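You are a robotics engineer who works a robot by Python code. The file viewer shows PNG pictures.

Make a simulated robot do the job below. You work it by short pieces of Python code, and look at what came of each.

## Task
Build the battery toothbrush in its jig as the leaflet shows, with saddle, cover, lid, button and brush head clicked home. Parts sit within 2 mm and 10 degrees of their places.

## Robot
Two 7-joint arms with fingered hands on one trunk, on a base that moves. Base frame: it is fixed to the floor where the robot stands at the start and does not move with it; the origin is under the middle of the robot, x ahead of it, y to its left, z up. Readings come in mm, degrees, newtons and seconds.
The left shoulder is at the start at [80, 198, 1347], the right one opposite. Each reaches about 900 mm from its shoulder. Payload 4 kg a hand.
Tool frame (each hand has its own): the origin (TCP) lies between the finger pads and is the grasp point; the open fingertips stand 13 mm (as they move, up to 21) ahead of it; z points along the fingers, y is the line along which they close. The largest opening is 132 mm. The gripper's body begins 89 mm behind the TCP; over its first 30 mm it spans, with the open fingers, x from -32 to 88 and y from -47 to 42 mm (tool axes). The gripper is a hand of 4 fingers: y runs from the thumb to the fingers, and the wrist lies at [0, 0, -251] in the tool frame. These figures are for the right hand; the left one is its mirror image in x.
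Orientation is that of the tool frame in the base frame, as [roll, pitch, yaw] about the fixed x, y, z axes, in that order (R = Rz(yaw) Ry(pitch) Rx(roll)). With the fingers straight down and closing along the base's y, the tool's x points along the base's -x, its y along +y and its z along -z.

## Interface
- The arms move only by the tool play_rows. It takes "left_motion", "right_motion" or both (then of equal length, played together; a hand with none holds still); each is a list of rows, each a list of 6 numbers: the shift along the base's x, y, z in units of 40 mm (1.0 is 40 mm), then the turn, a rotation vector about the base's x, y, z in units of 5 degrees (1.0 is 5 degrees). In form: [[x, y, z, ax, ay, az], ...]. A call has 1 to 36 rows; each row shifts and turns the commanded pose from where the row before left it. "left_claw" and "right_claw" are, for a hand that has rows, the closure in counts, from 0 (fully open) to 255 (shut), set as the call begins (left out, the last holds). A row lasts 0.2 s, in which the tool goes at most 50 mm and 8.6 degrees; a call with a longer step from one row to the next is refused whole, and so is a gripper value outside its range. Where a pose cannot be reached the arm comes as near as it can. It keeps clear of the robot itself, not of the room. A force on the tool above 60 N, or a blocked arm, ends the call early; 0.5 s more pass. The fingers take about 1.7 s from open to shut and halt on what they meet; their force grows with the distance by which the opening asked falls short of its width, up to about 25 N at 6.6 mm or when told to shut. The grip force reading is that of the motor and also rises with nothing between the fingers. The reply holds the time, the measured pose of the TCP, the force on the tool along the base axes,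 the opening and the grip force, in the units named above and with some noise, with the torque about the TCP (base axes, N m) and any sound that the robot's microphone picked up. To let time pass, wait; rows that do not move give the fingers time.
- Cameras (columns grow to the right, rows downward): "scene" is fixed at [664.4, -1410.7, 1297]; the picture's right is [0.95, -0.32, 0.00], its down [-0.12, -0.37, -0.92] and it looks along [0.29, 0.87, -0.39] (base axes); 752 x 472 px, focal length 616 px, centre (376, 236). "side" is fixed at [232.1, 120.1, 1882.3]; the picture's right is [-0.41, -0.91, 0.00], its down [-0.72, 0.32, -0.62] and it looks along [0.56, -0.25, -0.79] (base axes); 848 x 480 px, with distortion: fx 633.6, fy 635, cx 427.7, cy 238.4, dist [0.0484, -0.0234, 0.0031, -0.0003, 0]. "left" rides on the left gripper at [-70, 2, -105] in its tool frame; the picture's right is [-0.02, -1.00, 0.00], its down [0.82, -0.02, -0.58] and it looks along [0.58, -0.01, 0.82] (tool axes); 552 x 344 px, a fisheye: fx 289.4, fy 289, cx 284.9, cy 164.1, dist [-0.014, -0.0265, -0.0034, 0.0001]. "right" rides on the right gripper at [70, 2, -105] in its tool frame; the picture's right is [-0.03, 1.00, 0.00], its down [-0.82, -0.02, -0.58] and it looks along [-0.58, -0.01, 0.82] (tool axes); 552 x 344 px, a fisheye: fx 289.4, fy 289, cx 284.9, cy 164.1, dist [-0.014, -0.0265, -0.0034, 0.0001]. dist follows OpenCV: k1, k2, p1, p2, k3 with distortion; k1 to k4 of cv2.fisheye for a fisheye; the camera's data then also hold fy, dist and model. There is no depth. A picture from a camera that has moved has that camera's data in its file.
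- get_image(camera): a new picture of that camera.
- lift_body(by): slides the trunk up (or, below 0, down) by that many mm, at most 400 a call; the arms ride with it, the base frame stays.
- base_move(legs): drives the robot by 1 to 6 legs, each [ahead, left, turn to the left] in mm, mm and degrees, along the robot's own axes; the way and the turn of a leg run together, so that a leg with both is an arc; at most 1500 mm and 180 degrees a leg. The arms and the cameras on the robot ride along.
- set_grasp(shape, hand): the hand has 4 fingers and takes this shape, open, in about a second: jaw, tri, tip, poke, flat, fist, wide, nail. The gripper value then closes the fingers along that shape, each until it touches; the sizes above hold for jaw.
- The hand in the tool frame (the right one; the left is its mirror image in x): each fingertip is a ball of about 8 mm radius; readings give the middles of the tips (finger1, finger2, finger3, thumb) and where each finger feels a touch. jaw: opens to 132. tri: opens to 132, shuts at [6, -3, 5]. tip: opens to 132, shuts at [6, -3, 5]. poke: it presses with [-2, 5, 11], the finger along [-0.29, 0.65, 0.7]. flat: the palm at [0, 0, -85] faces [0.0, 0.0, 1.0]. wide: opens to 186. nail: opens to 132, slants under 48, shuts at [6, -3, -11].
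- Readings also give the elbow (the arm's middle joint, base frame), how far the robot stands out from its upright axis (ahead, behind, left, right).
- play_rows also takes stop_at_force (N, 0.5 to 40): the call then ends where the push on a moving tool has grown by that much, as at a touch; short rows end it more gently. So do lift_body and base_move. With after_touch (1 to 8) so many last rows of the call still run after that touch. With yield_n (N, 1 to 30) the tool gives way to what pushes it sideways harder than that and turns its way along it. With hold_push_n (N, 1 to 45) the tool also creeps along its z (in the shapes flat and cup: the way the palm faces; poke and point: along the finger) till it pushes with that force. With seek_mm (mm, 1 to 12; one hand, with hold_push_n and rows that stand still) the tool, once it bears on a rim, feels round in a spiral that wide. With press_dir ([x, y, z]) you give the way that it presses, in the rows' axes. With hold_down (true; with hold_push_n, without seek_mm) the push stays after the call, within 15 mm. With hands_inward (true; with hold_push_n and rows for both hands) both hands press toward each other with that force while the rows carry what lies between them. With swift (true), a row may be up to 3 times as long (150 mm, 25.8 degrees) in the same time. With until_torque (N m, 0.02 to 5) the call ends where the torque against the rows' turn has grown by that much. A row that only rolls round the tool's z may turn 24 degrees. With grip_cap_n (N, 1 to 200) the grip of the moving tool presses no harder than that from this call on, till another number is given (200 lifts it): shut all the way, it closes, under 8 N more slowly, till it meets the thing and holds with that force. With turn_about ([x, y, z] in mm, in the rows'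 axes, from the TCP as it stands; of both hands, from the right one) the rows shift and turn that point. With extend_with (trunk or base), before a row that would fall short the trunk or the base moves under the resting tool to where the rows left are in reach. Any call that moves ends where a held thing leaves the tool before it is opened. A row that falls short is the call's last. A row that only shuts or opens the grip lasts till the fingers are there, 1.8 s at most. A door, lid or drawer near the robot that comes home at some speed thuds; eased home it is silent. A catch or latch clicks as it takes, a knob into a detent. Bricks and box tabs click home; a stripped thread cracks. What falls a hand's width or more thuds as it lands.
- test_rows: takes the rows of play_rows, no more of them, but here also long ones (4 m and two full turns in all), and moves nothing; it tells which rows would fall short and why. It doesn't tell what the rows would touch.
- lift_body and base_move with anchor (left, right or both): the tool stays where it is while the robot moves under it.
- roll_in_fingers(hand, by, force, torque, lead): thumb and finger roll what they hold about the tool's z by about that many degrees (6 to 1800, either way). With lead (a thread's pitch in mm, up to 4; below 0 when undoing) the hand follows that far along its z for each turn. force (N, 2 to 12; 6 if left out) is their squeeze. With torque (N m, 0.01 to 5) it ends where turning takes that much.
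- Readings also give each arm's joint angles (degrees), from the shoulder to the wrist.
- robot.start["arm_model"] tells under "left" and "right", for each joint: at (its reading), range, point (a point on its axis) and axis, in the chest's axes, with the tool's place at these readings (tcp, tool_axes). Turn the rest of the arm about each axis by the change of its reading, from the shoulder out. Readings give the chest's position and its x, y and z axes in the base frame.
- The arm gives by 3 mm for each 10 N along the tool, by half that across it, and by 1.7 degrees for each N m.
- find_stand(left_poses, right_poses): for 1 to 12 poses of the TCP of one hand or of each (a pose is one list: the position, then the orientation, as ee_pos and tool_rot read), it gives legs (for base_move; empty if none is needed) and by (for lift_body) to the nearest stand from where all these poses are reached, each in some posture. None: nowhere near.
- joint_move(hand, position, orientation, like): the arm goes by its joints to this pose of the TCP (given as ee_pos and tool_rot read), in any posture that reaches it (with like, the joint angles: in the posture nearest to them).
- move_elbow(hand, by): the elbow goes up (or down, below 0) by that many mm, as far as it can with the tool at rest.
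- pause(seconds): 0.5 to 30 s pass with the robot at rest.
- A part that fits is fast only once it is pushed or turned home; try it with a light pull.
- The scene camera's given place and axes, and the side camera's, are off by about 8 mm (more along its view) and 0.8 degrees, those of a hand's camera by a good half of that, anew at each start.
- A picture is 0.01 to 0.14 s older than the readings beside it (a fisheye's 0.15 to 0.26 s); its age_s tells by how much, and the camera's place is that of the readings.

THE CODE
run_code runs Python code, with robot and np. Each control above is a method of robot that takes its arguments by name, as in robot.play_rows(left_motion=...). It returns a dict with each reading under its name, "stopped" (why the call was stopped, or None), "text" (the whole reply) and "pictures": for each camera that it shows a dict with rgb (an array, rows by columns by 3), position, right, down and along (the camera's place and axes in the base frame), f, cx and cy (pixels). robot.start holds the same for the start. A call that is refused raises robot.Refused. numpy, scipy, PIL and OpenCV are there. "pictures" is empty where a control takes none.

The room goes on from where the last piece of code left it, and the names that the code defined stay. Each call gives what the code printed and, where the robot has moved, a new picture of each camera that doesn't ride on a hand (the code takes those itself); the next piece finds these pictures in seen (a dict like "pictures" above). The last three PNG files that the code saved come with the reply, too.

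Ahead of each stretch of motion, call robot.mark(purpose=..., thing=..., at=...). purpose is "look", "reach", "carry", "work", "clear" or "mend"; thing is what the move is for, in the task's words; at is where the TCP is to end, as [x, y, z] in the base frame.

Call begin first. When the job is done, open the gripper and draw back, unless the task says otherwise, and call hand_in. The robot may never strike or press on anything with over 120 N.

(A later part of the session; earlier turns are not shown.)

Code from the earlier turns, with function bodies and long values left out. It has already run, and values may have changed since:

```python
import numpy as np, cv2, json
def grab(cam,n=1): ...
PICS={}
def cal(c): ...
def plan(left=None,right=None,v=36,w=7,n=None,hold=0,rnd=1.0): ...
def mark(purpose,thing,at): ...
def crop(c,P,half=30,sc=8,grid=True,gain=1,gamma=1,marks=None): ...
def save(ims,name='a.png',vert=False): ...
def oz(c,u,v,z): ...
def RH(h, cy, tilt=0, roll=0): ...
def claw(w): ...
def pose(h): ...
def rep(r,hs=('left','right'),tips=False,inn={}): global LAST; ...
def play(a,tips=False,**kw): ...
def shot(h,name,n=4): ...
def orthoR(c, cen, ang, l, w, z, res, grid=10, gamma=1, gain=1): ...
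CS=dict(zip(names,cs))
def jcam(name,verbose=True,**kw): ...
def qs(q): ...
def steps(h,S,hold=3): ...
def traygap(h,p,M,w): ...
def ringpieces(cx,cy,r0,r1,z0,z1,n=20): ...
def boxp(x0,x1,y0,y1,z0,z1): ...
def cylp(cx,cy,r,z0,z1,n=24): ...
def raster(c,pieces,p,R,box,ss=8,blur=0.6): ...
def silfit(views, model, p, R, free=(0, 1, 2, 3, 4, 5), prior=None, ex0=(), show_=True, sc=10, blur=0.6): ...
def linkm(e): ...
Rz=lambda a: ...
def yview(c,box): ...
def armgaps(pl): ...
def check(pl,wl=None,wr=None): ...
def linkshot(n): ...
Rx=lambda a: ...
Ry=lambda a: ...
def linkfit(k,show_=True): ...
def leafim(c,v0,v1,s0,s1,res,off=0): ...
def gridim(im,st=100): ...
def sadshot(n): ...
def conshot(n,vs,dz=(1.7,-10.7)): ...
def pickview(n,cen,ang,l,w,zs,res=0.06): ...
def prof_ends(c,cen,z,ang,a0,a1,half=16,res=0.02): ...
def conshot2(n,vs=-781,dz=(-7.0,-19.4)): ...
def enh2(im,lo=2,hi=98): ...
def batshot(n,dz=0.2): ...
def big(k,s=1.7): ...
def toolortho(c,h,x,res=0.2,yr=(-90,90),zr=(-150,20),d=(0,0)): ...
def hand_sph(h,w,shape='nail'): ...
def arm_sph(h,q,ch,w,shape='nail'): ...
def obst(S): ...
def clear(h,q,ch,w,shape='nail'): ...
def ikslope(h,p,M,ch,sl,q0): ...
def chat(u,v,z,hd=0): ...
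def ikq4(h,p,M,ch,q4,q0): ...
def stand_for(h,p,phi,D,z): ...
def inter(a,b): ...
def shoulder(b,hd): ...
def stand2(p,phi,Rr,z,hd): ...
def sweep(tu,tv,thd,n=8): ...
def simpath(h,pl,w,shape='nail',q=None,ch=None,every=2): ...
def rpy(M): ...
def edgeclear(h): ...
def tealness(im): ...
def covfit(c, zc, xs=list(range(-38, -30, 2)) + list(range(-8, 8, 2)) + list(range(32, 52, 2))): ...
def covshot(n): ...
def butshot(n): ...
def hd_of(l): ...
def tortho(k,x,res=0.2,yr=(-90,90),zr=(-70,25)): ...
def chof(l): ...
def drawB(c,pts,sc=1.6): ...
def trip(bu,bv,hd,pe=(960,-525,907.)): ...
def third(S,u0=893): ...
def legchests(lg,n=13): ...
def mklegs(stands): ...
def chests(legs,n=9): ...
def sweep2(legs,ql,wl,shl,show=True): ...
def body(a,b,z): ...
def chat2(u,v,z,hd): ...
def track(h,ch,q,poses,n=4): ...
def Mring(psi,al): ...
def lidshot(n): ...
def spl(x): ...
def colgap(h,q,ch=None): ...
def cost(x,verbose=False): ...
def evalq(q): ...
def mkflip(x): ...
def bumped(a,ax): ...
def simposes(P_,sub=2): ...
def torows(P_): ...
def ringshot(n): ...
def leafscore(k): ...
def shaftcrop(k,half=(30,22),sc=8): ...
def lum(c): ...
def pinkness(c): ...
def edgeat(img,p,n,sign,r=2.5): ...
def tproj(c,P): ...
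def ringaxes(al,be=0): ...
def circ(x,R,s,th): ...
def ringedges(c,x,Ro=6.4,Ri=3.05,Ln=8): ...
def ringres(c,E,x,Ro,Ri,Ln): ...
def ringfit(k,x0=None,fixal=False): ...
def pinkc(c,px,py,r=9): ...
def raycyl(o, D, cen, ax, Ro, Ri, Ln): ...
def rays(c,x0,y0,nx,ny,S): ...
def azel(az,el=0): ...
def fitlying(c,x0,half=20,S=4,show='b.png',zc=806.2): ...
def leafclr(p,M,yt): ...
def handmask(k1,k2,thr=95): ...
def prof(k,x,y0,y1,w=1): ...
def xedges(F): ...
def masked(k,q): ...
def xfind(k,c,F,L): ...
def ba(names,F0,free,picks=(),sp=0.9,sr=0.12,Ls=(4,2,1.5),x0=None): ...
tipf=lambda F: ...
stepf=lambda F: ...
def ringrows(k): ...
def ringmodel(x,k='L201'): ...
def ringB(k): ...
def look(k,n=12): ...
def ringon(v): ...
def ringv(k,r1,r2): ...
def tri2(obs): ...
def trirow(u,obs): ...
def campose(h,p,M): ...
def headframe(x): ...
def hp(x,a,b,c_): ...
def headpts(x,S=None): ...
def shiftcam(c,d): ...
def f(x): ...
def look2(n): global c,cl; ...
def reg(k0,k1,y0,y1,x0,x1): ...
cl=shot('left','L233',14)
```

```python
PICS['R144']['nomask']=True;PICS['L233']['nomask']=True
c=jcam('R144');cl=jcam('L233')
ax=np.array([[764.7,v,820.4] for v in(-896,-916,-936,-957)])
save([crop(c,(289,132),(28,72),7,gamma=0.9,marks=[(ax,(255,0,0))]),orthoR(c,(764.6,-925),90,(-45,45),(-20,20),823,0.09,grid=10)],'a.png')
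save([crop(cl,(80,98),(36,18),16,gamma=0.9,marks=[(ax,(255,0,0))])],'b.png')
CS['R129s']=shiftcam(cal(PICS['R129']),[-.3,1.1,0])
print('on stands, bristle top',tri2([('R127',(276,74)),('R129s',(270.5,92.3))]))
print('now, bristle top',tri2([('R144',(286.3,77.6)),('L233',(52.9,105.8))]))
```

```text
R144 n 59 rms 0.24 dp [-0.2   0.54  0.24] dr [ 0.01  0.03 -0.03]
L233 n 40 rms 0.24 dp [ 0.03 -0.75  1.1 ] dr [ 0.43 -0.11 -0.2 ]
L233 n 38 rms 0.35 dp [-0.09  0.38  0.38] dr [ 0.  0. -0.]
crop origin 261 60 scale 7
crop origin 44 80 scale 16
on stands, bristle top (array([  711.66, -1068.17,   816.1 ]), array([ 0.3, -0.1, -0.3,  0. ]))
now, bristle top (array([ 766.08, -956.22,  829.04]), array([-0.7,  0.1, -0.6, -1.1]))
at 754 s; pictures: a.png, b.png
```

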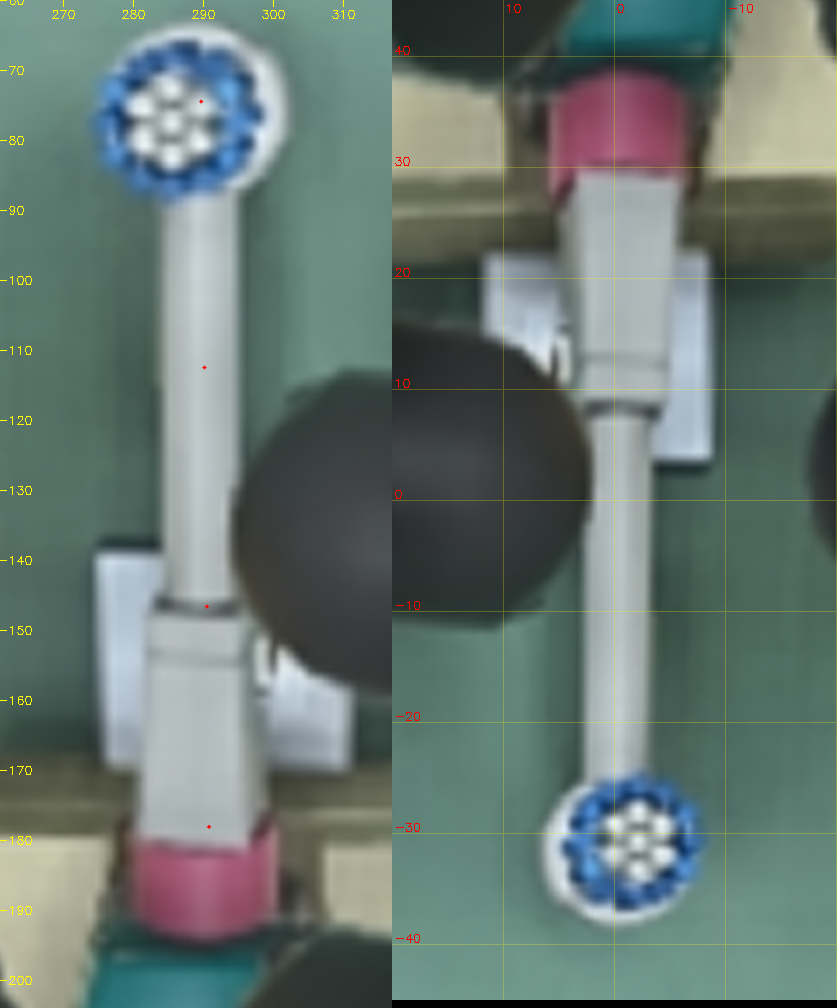

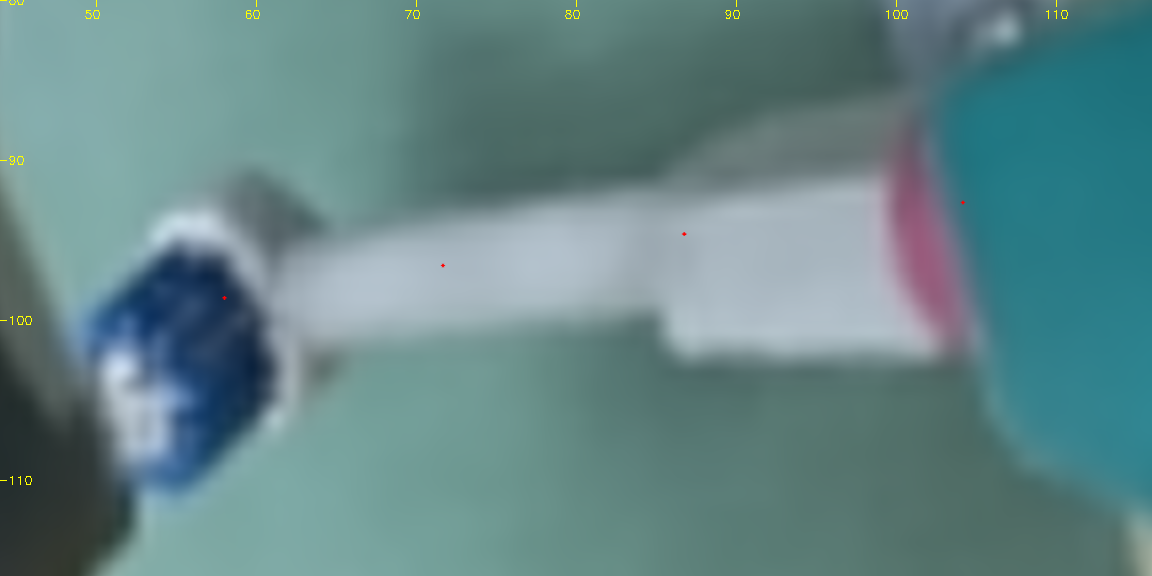

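```python
pr=pose('right')[0];pl_=pose('left')[0]
WR=[(pr+[0,-15,32],RH('right',270,-8,0)),(np.array([765.,-1040,935]),RH('right',270))]
WL=[(pl_+[0,15,32],pose('left')[1]),(np.array([775.,-640,935]),RH('left',178))]
pl=plan(left=WL,right=WR,v=16,w=3,hold=3);check(pl,wl=132,wr=132)
simpath('right',pl,132,every=3);simpath('left',pl,132,every=3)
```

```text
15 rows; every row is in reach
 hands 53 arms (156, ' -12  -31   58   76   47 -131  -33', '  13  -37   66   72  135  127  -58')
  left tray 55.0 leaf 140
  right tray 46.3 leaf 116
0 [ 766. -929.  871.]  -17  -33   52   74  131  112  -20 0.0 {'arm_gm': 491, 'arm_tb': 283, 'arm_wall': 348, 'h_gm': 116, 'h_gus': 575, 'h_wall': 292, 'zmin': 1051}
3 [ 766. -949.  901.]   -9  -34   59   72  131  122  -33 0.0 {'arm_gm': 525, 'arm_tb': 283, 'arm_wall': 328, 'h_gm': 129, 'h_gus': 606, 'h_wall': 292, 'zmin': 1069}
6 [ 766. -988.  916.]    0  -36   62   74  133  123  -43 0.0 {'arm_gm': 576, 'arm_tb': 291, 'arm_wall': 328, 'h_gm': 137, 'h_gus': 656, 'h_wall': 292, 'zmin': 1079}
9 [  765. -1027.   930.]   10  -37   65   73  135  126  -54 0.0 {'arm_gm': 629, 'arm_tb': 299, 'arm_wall': 329, 'h_gm': 145, 'h_gus': 701, 'h_wall': 293, 'zmin': 1087}
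12 [  765. -1040.   935.]   13  -37   66   72  135  127  -58 0.0 {'arm_gm': 646, 'arm_tb': 302, 'arm_wall': 329, 'h_gm': 148, 'h_gus': 714, 'h_wall': 293, 'zmin': 1091}
14 [  765. -1040.   935.]   13  -37   66   72  135  127  -58 0.0 {'arm_gm': 646, 'arm_tb': 302, 'arm_wall': 329, 'h_gm': 148, 'h_gus': 714, 'h_wall': 293, 'zmin': 1091}
0 [ 785. -762.  868.]  -25  -18   46   65   43 -110  -32 0.0 {'arm_gm': 341, 'arm_tb': 249, 'arm_wall': 308, 'h_gm': 140, 'h_gus': 409, 'h_wall': 316, 'zmin': 1049}
3 [ 784. -739.  899.]  -22  -22   51   69   47 -118  -30 0.0 {'arm_gm': 332, 'arm_tb': 265, 'arm_wall': 309, 'h_gm': 155, 'h_gus': 386, 'h_wall': 317, 'zmin': 1064}
6 [ 780. -697.  915.]  -18  -26   55   72   47 -124  -31 0.0 {'arm_gm': 317, 'arm_tb': 278, 'arm_wall': 313, 'h_gm': 168, 'h_gus': 350, 'h_wall': 321, 'zmin': 1072}
9 [ 776. -654.  930.]  -13  -30   58   75   47 -129  -32 0.0 {'arm_gm': 302, 'arm_tb': 289, 'arm_wall': 318, 'h_gm': 182, 'h_gus': 315, 'h_wall': 326, 'zmin': 1079}
12 [ 775. -640.  935.]  -12  -31   58   76   47 -131  -33 0.0 {'arm_gm': 298, 'arm_tb': 293, 'arm_wall': 319, 'h_gm': 189, 'h_gus': 304, 'h_wall': 327, 'zmin': 1082}
14 [ 775. -640.  935.]  -12  -31   58   76   47 -131  -33 0.0 {'arm_gm': 298, 'arm_tb': 293, 'arm_wall': 319, 'h_gm': 189, 'h_gus': 304, 'h_wall': 327, 'zmin': 1082}
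at 754 s; pictures: scene, side
```

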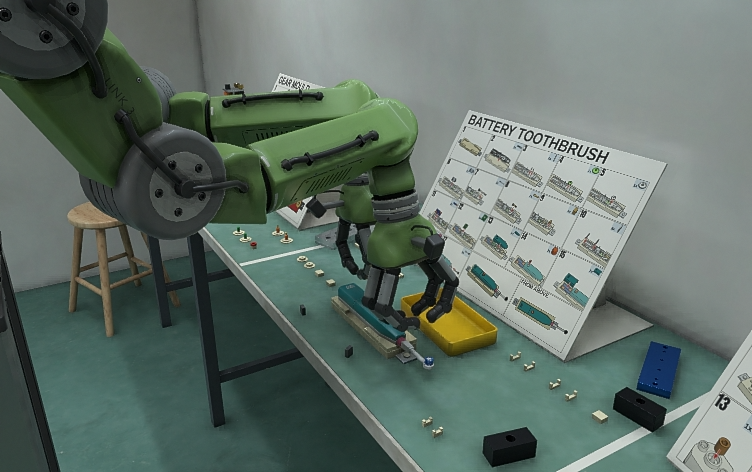

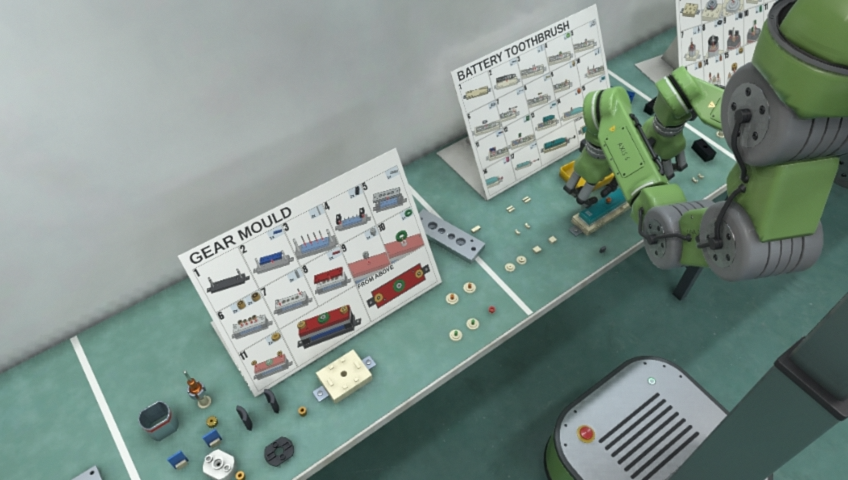

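```python
mark('clear','toothbrush',(765,-1040,935))
r=play(pl,left_claw=0,right_claw=0,tips=False)
c=shot('right','R145',16);cl=shot('left','L234',12);PICS['R145']['nomask']=True
c=jcam('R145')
save([big('R145',2)],'a.png')
save([crop(c,np.array([764.7,-935,823.]),(22,45),10,gamma=0.9,marks=[(ax,(255,0,0))]),orthoR(c,(764.6,-840),90,(-135,140),(-40,40),825,0.3,grid=0)],'b.png');save([big('L234',2)],'c.png')
```

```text
t 757.5 stopped None ['stops so far: 1']
  left G [ 792.61 -640.17  941.8 ] ypr [-2.   0.1  0. ] inn [-0.4, 0.3, -0.1] F [-0.1 -0.1 -0.1] T [ 0.01 -0.   -0.01] w 131.6 g 0.0 q [ -12  -32   59   76   47 -130  -34] touch None
  right G [  763.7  -1011.25   942.22] ypr [-89.8  -0.1  -0.1] inn [-1.8, 0.9, -0.1] F [ 0.  -0.   0.1] T [0.02 0.03 0.04] w 131.9 g 0.0 q [ 13 -37  66  73 134 127 -58] touch None
R145 n 77 rms 0.22 dp [-1.64  1.13 -0.64] dr [-0.03 -0.05  0.07]
crop origin 260 140 scale 10
at 758 s; pictures: scene, side, a.png, b.png, c.png
```

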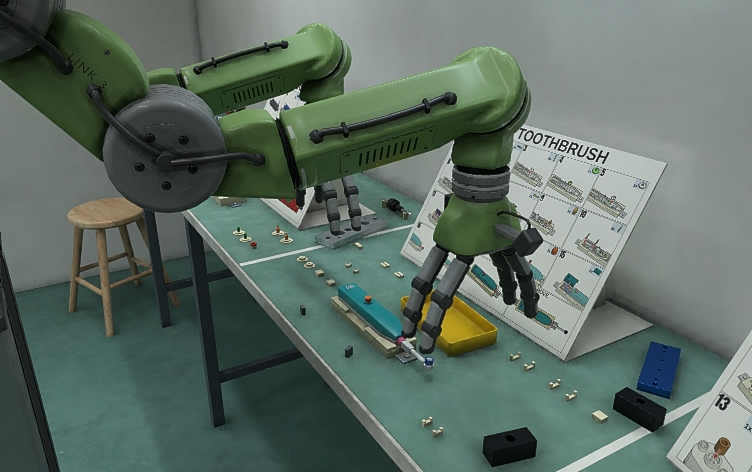

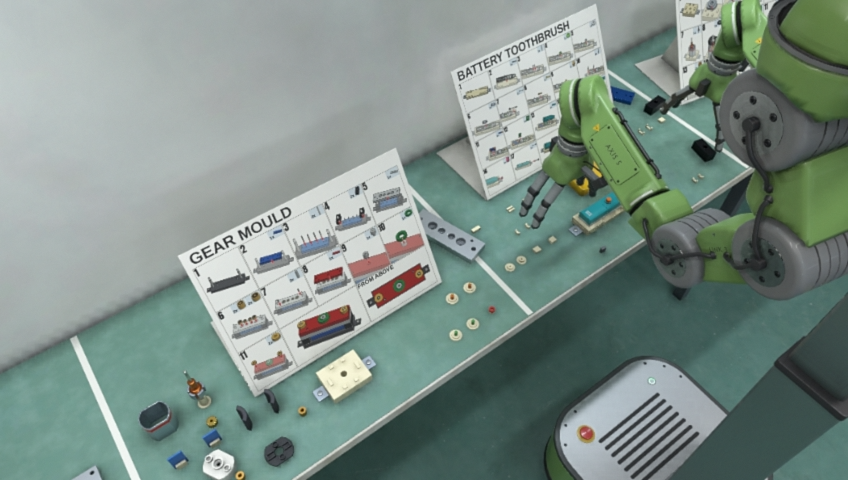

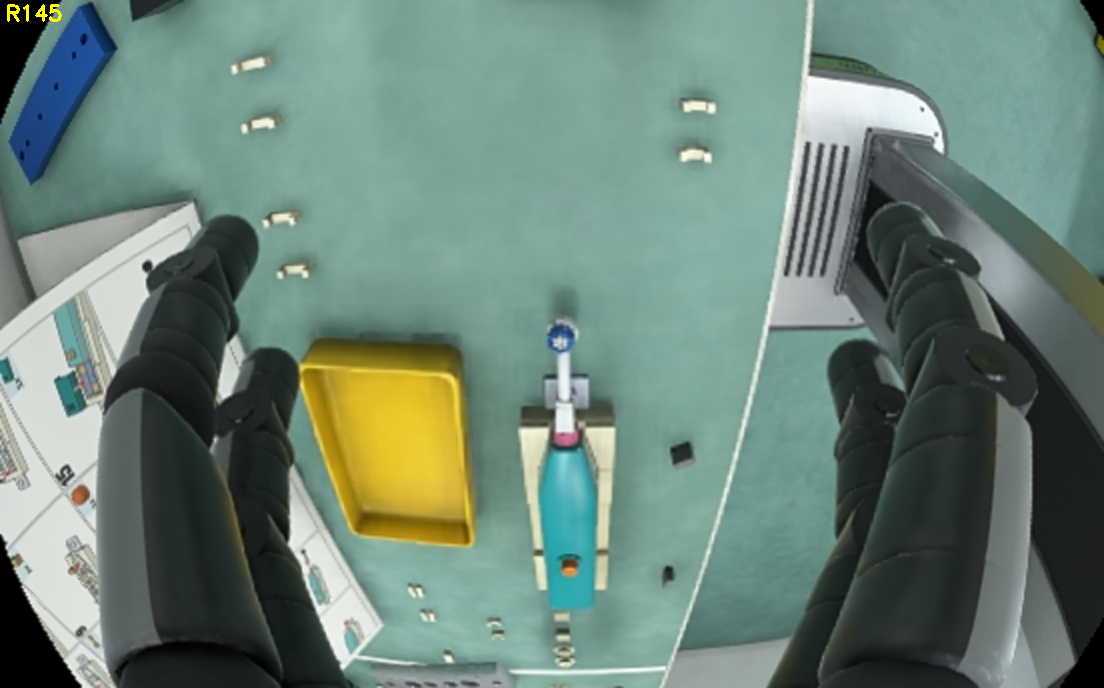

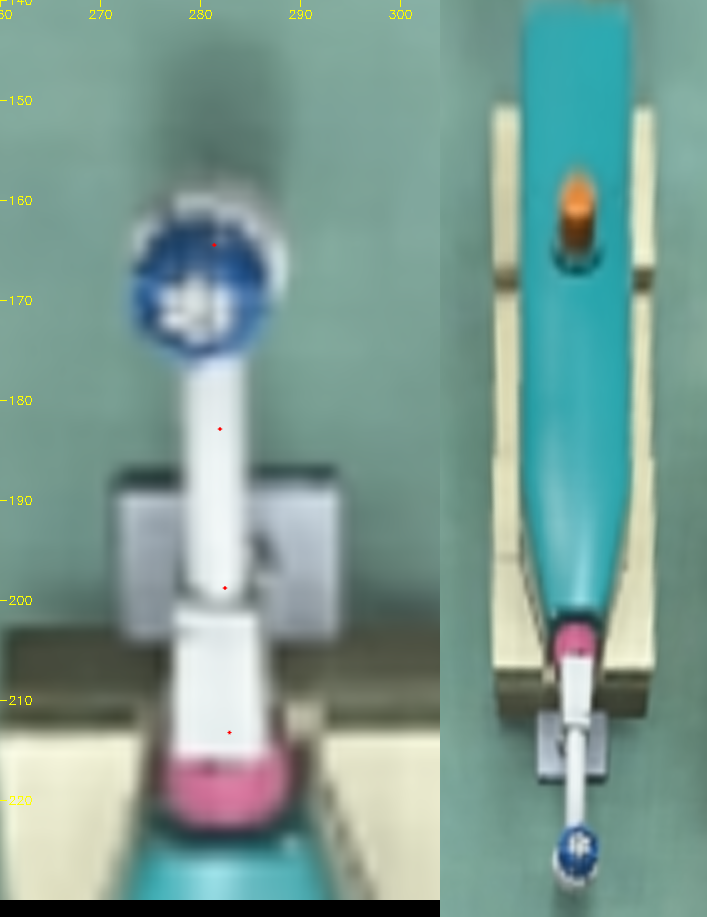

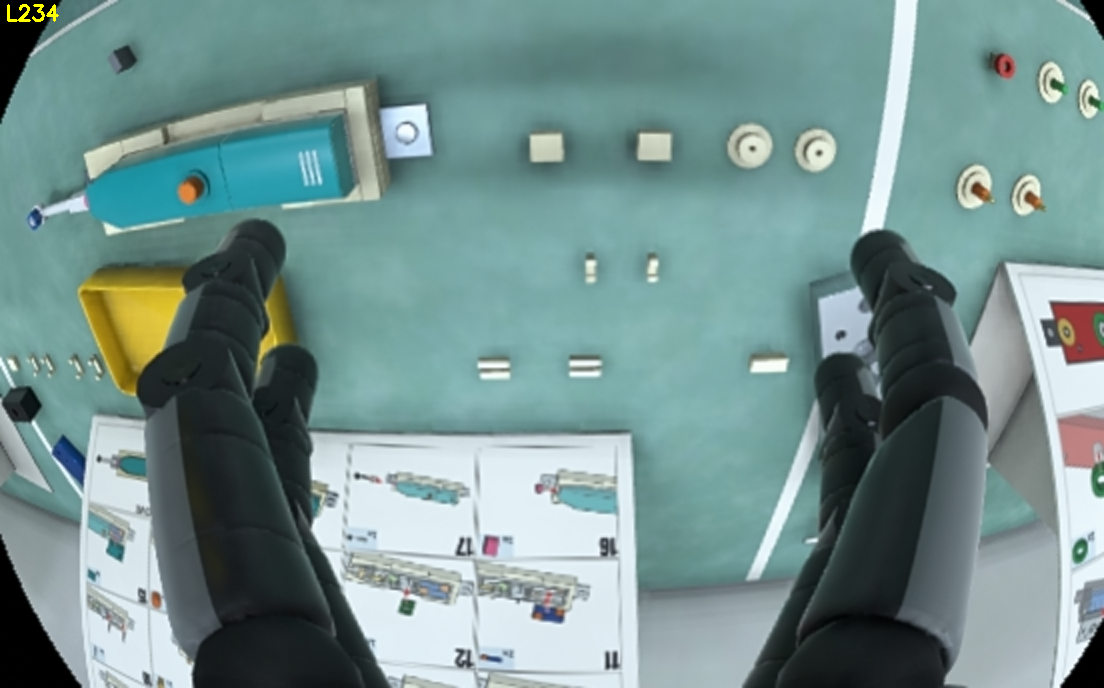

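```python
def whitec(k,x,y,r):
    f=PICS[k]['rgbf'];yy,xx=np.mgrid[0:f.shape[0],0:f.shape[1]]
    for it in range(5):
        m=np.clip(r+.5-np.hypot(xx-x,yy-y),0,1);w=m*np.clip(f[...,0]-110,0,None);x,y=(xx*w).sum()/w.sum(),(yy*w).sum()/w.sum()
    return x,y
def neckc(k,rows,xc,hw):
    Y=PICS[k]['rgbf'][...,0];return [((edgeat(Y,np.array([xc-hw,y]),np.array([1.,0]),1,2.5)[0][0]+edgeat(Y,np.array([xc+hw,y]),np.array([1.,0]),-1,2.5)[0][0])/2,y) for y in rows]
w4=whitec('R144',285.6,77.4,7.5);w5=whitec('R145',279.6,171,4.2);print(w4,w5)
P,res=tri2([('R144',w4),('R145',w5)]);print('bristle top',P,res)
for k,w,rows,xc,hw in(('R144',w4,range(92,112,3),289.4,5.4),('R145',w5,range(178,186,2),281.5,3.2)):
    N=np.array([oz(CS[k],*q,820.4) for q in neckc(k,rows,xc,hw)]);b=oz(CS[k],*w,P[2])
    print(k,'neck u',N[:,0].mean().round(2),'bristle',b.round(2),'roll',np.degrees(np.arctan2(b[0]-N[:,0].mean(),P[2]-820.4)).round(1))
w7=whitec('R127',276,74,8);N=np.array([oz(CS['R127'],*q,808.8) for q in neckc('R127',range(106,124,3),281.8,6.8)]);b=oz(CS['R127'],*w7,808.8+P[2]-820.4);print('on stands',np.degrees(np.arctan2(b[0]-N[:,0].mean(),P[2]-820.4)).round(1))
```

```text
(np.float64(285.2934465785606), np.float64(77.40037299800213)) (np.float64(279.7109027543349), np.float64(170.89731035175046))
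bristle top [ 766.17 -956.42  829.22] [ 0.1 -0.  -0.1  0. ]
R144 neck u 764.95 bristle [ 766.21 -956.42  829.22] roll 8.1
R145 neck u 765.11 bristle [ 766.05 -956.45  829.22] roll 6.1
on stands 10.1
at 758 s; pictures: none, as the robot has not moved
```

```python
r=rep(robot.pause(seconds=4))
c=shot('right','R146',16);CS['R146']=dict(CS['R145'],rgbf=PICS['R146']['rgbf'],rgb=PICS['R146']['rgb'])
w6=whitec('R146',279.6,171,4.2);N=np.array([oz(CS['R146'],*q,820.4) for q in neckc('R146',range(178,186,2),281.5,3.2)]);b=oz(CS['R146'],*w6,P[2])
print(w6,'roll',np.degrees(np.arctan2(b[0]-N[:,0].mean(),P[2]-820.4)).round(1),reg('R145','R146',150,310,255,312))
s=grab('scene',12)
save([crop(s,np.array([764.6,-850,825.]),(70,55),8,grid=False)],'a.png')
```

```text
t 761.5 stopped None ['stops so far: 1']
  left G [ 792.61 -640.17  941.8 ] ypr [-2.   0.1  0. ] inn None F [0.1 0.  0. ] T [ 0.    0.   -0.01] w 131.6 g 0.0 q [ -12  -32   59   76   47 -130  -34] touch None
  right G [  763.7  -1011.25   942.22] ypr [-89.8  -0.1  -0.1] inn None F [ 0.  -0.1 -0.1] T [-0.03  0.02  0.02] w 131.9 g 0.1 q [ 13 -37  66  73 134 127 -58] touch None
(np.float64(279.5921995404194), np.float64(170.84815421014525)) roll 6.7 [ 0.03 -0.01]
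crop origin 314 268 scale 8
at 762 s; pictures: scene, side, a.png
```

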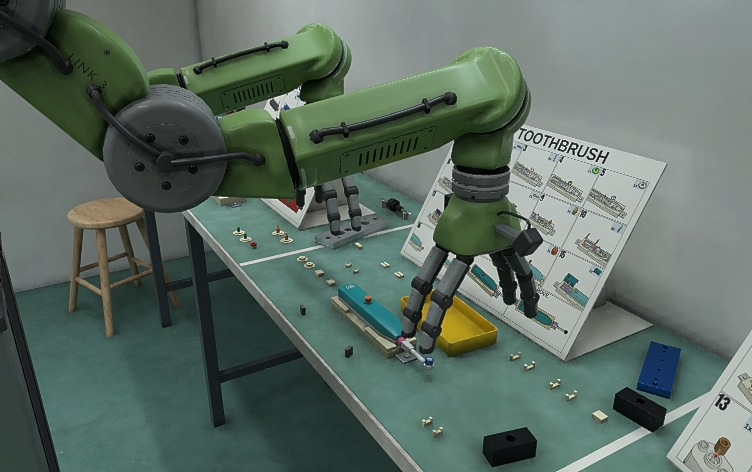

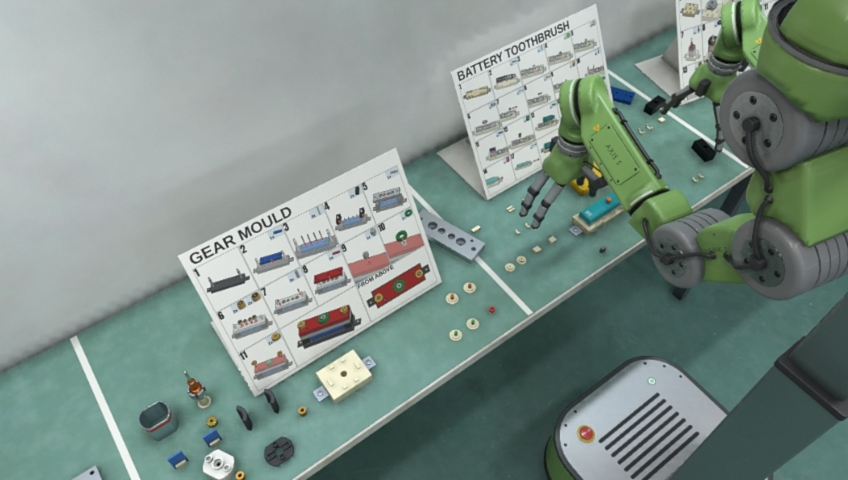

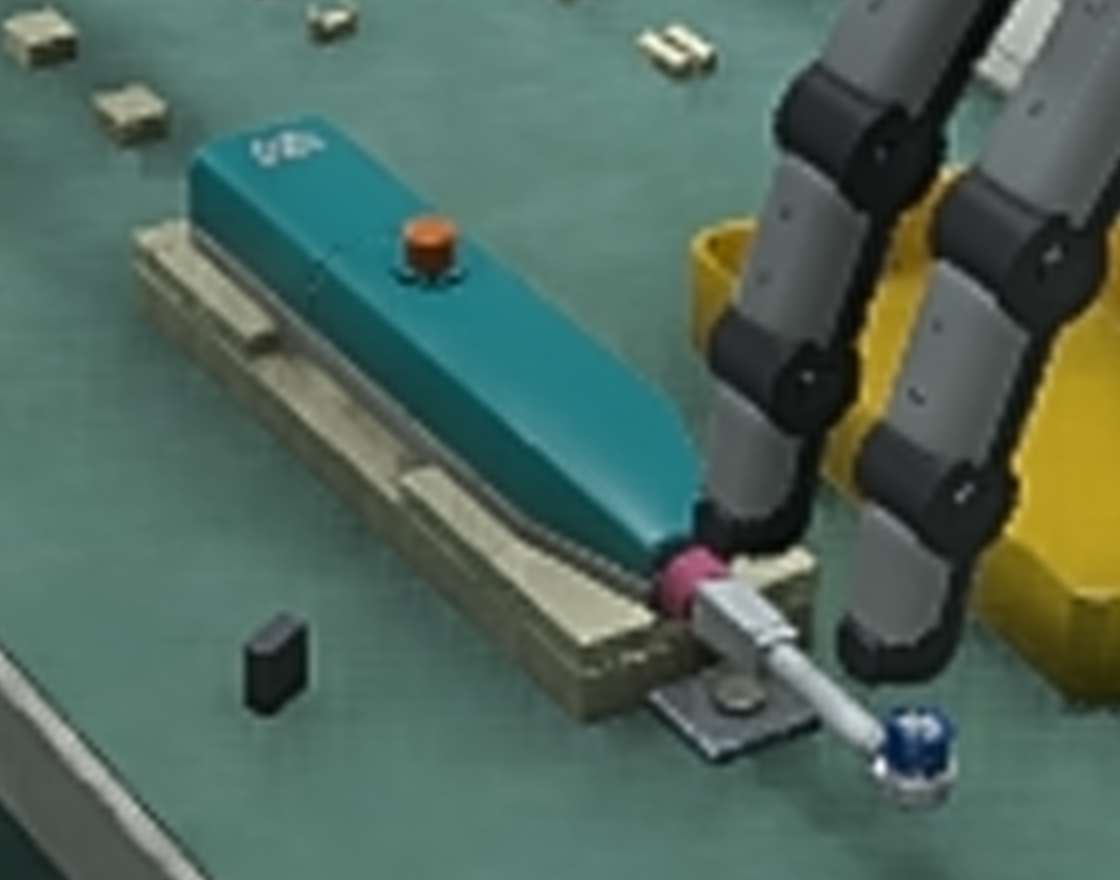

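Request:
hand_in()

```text
Handed in.
```

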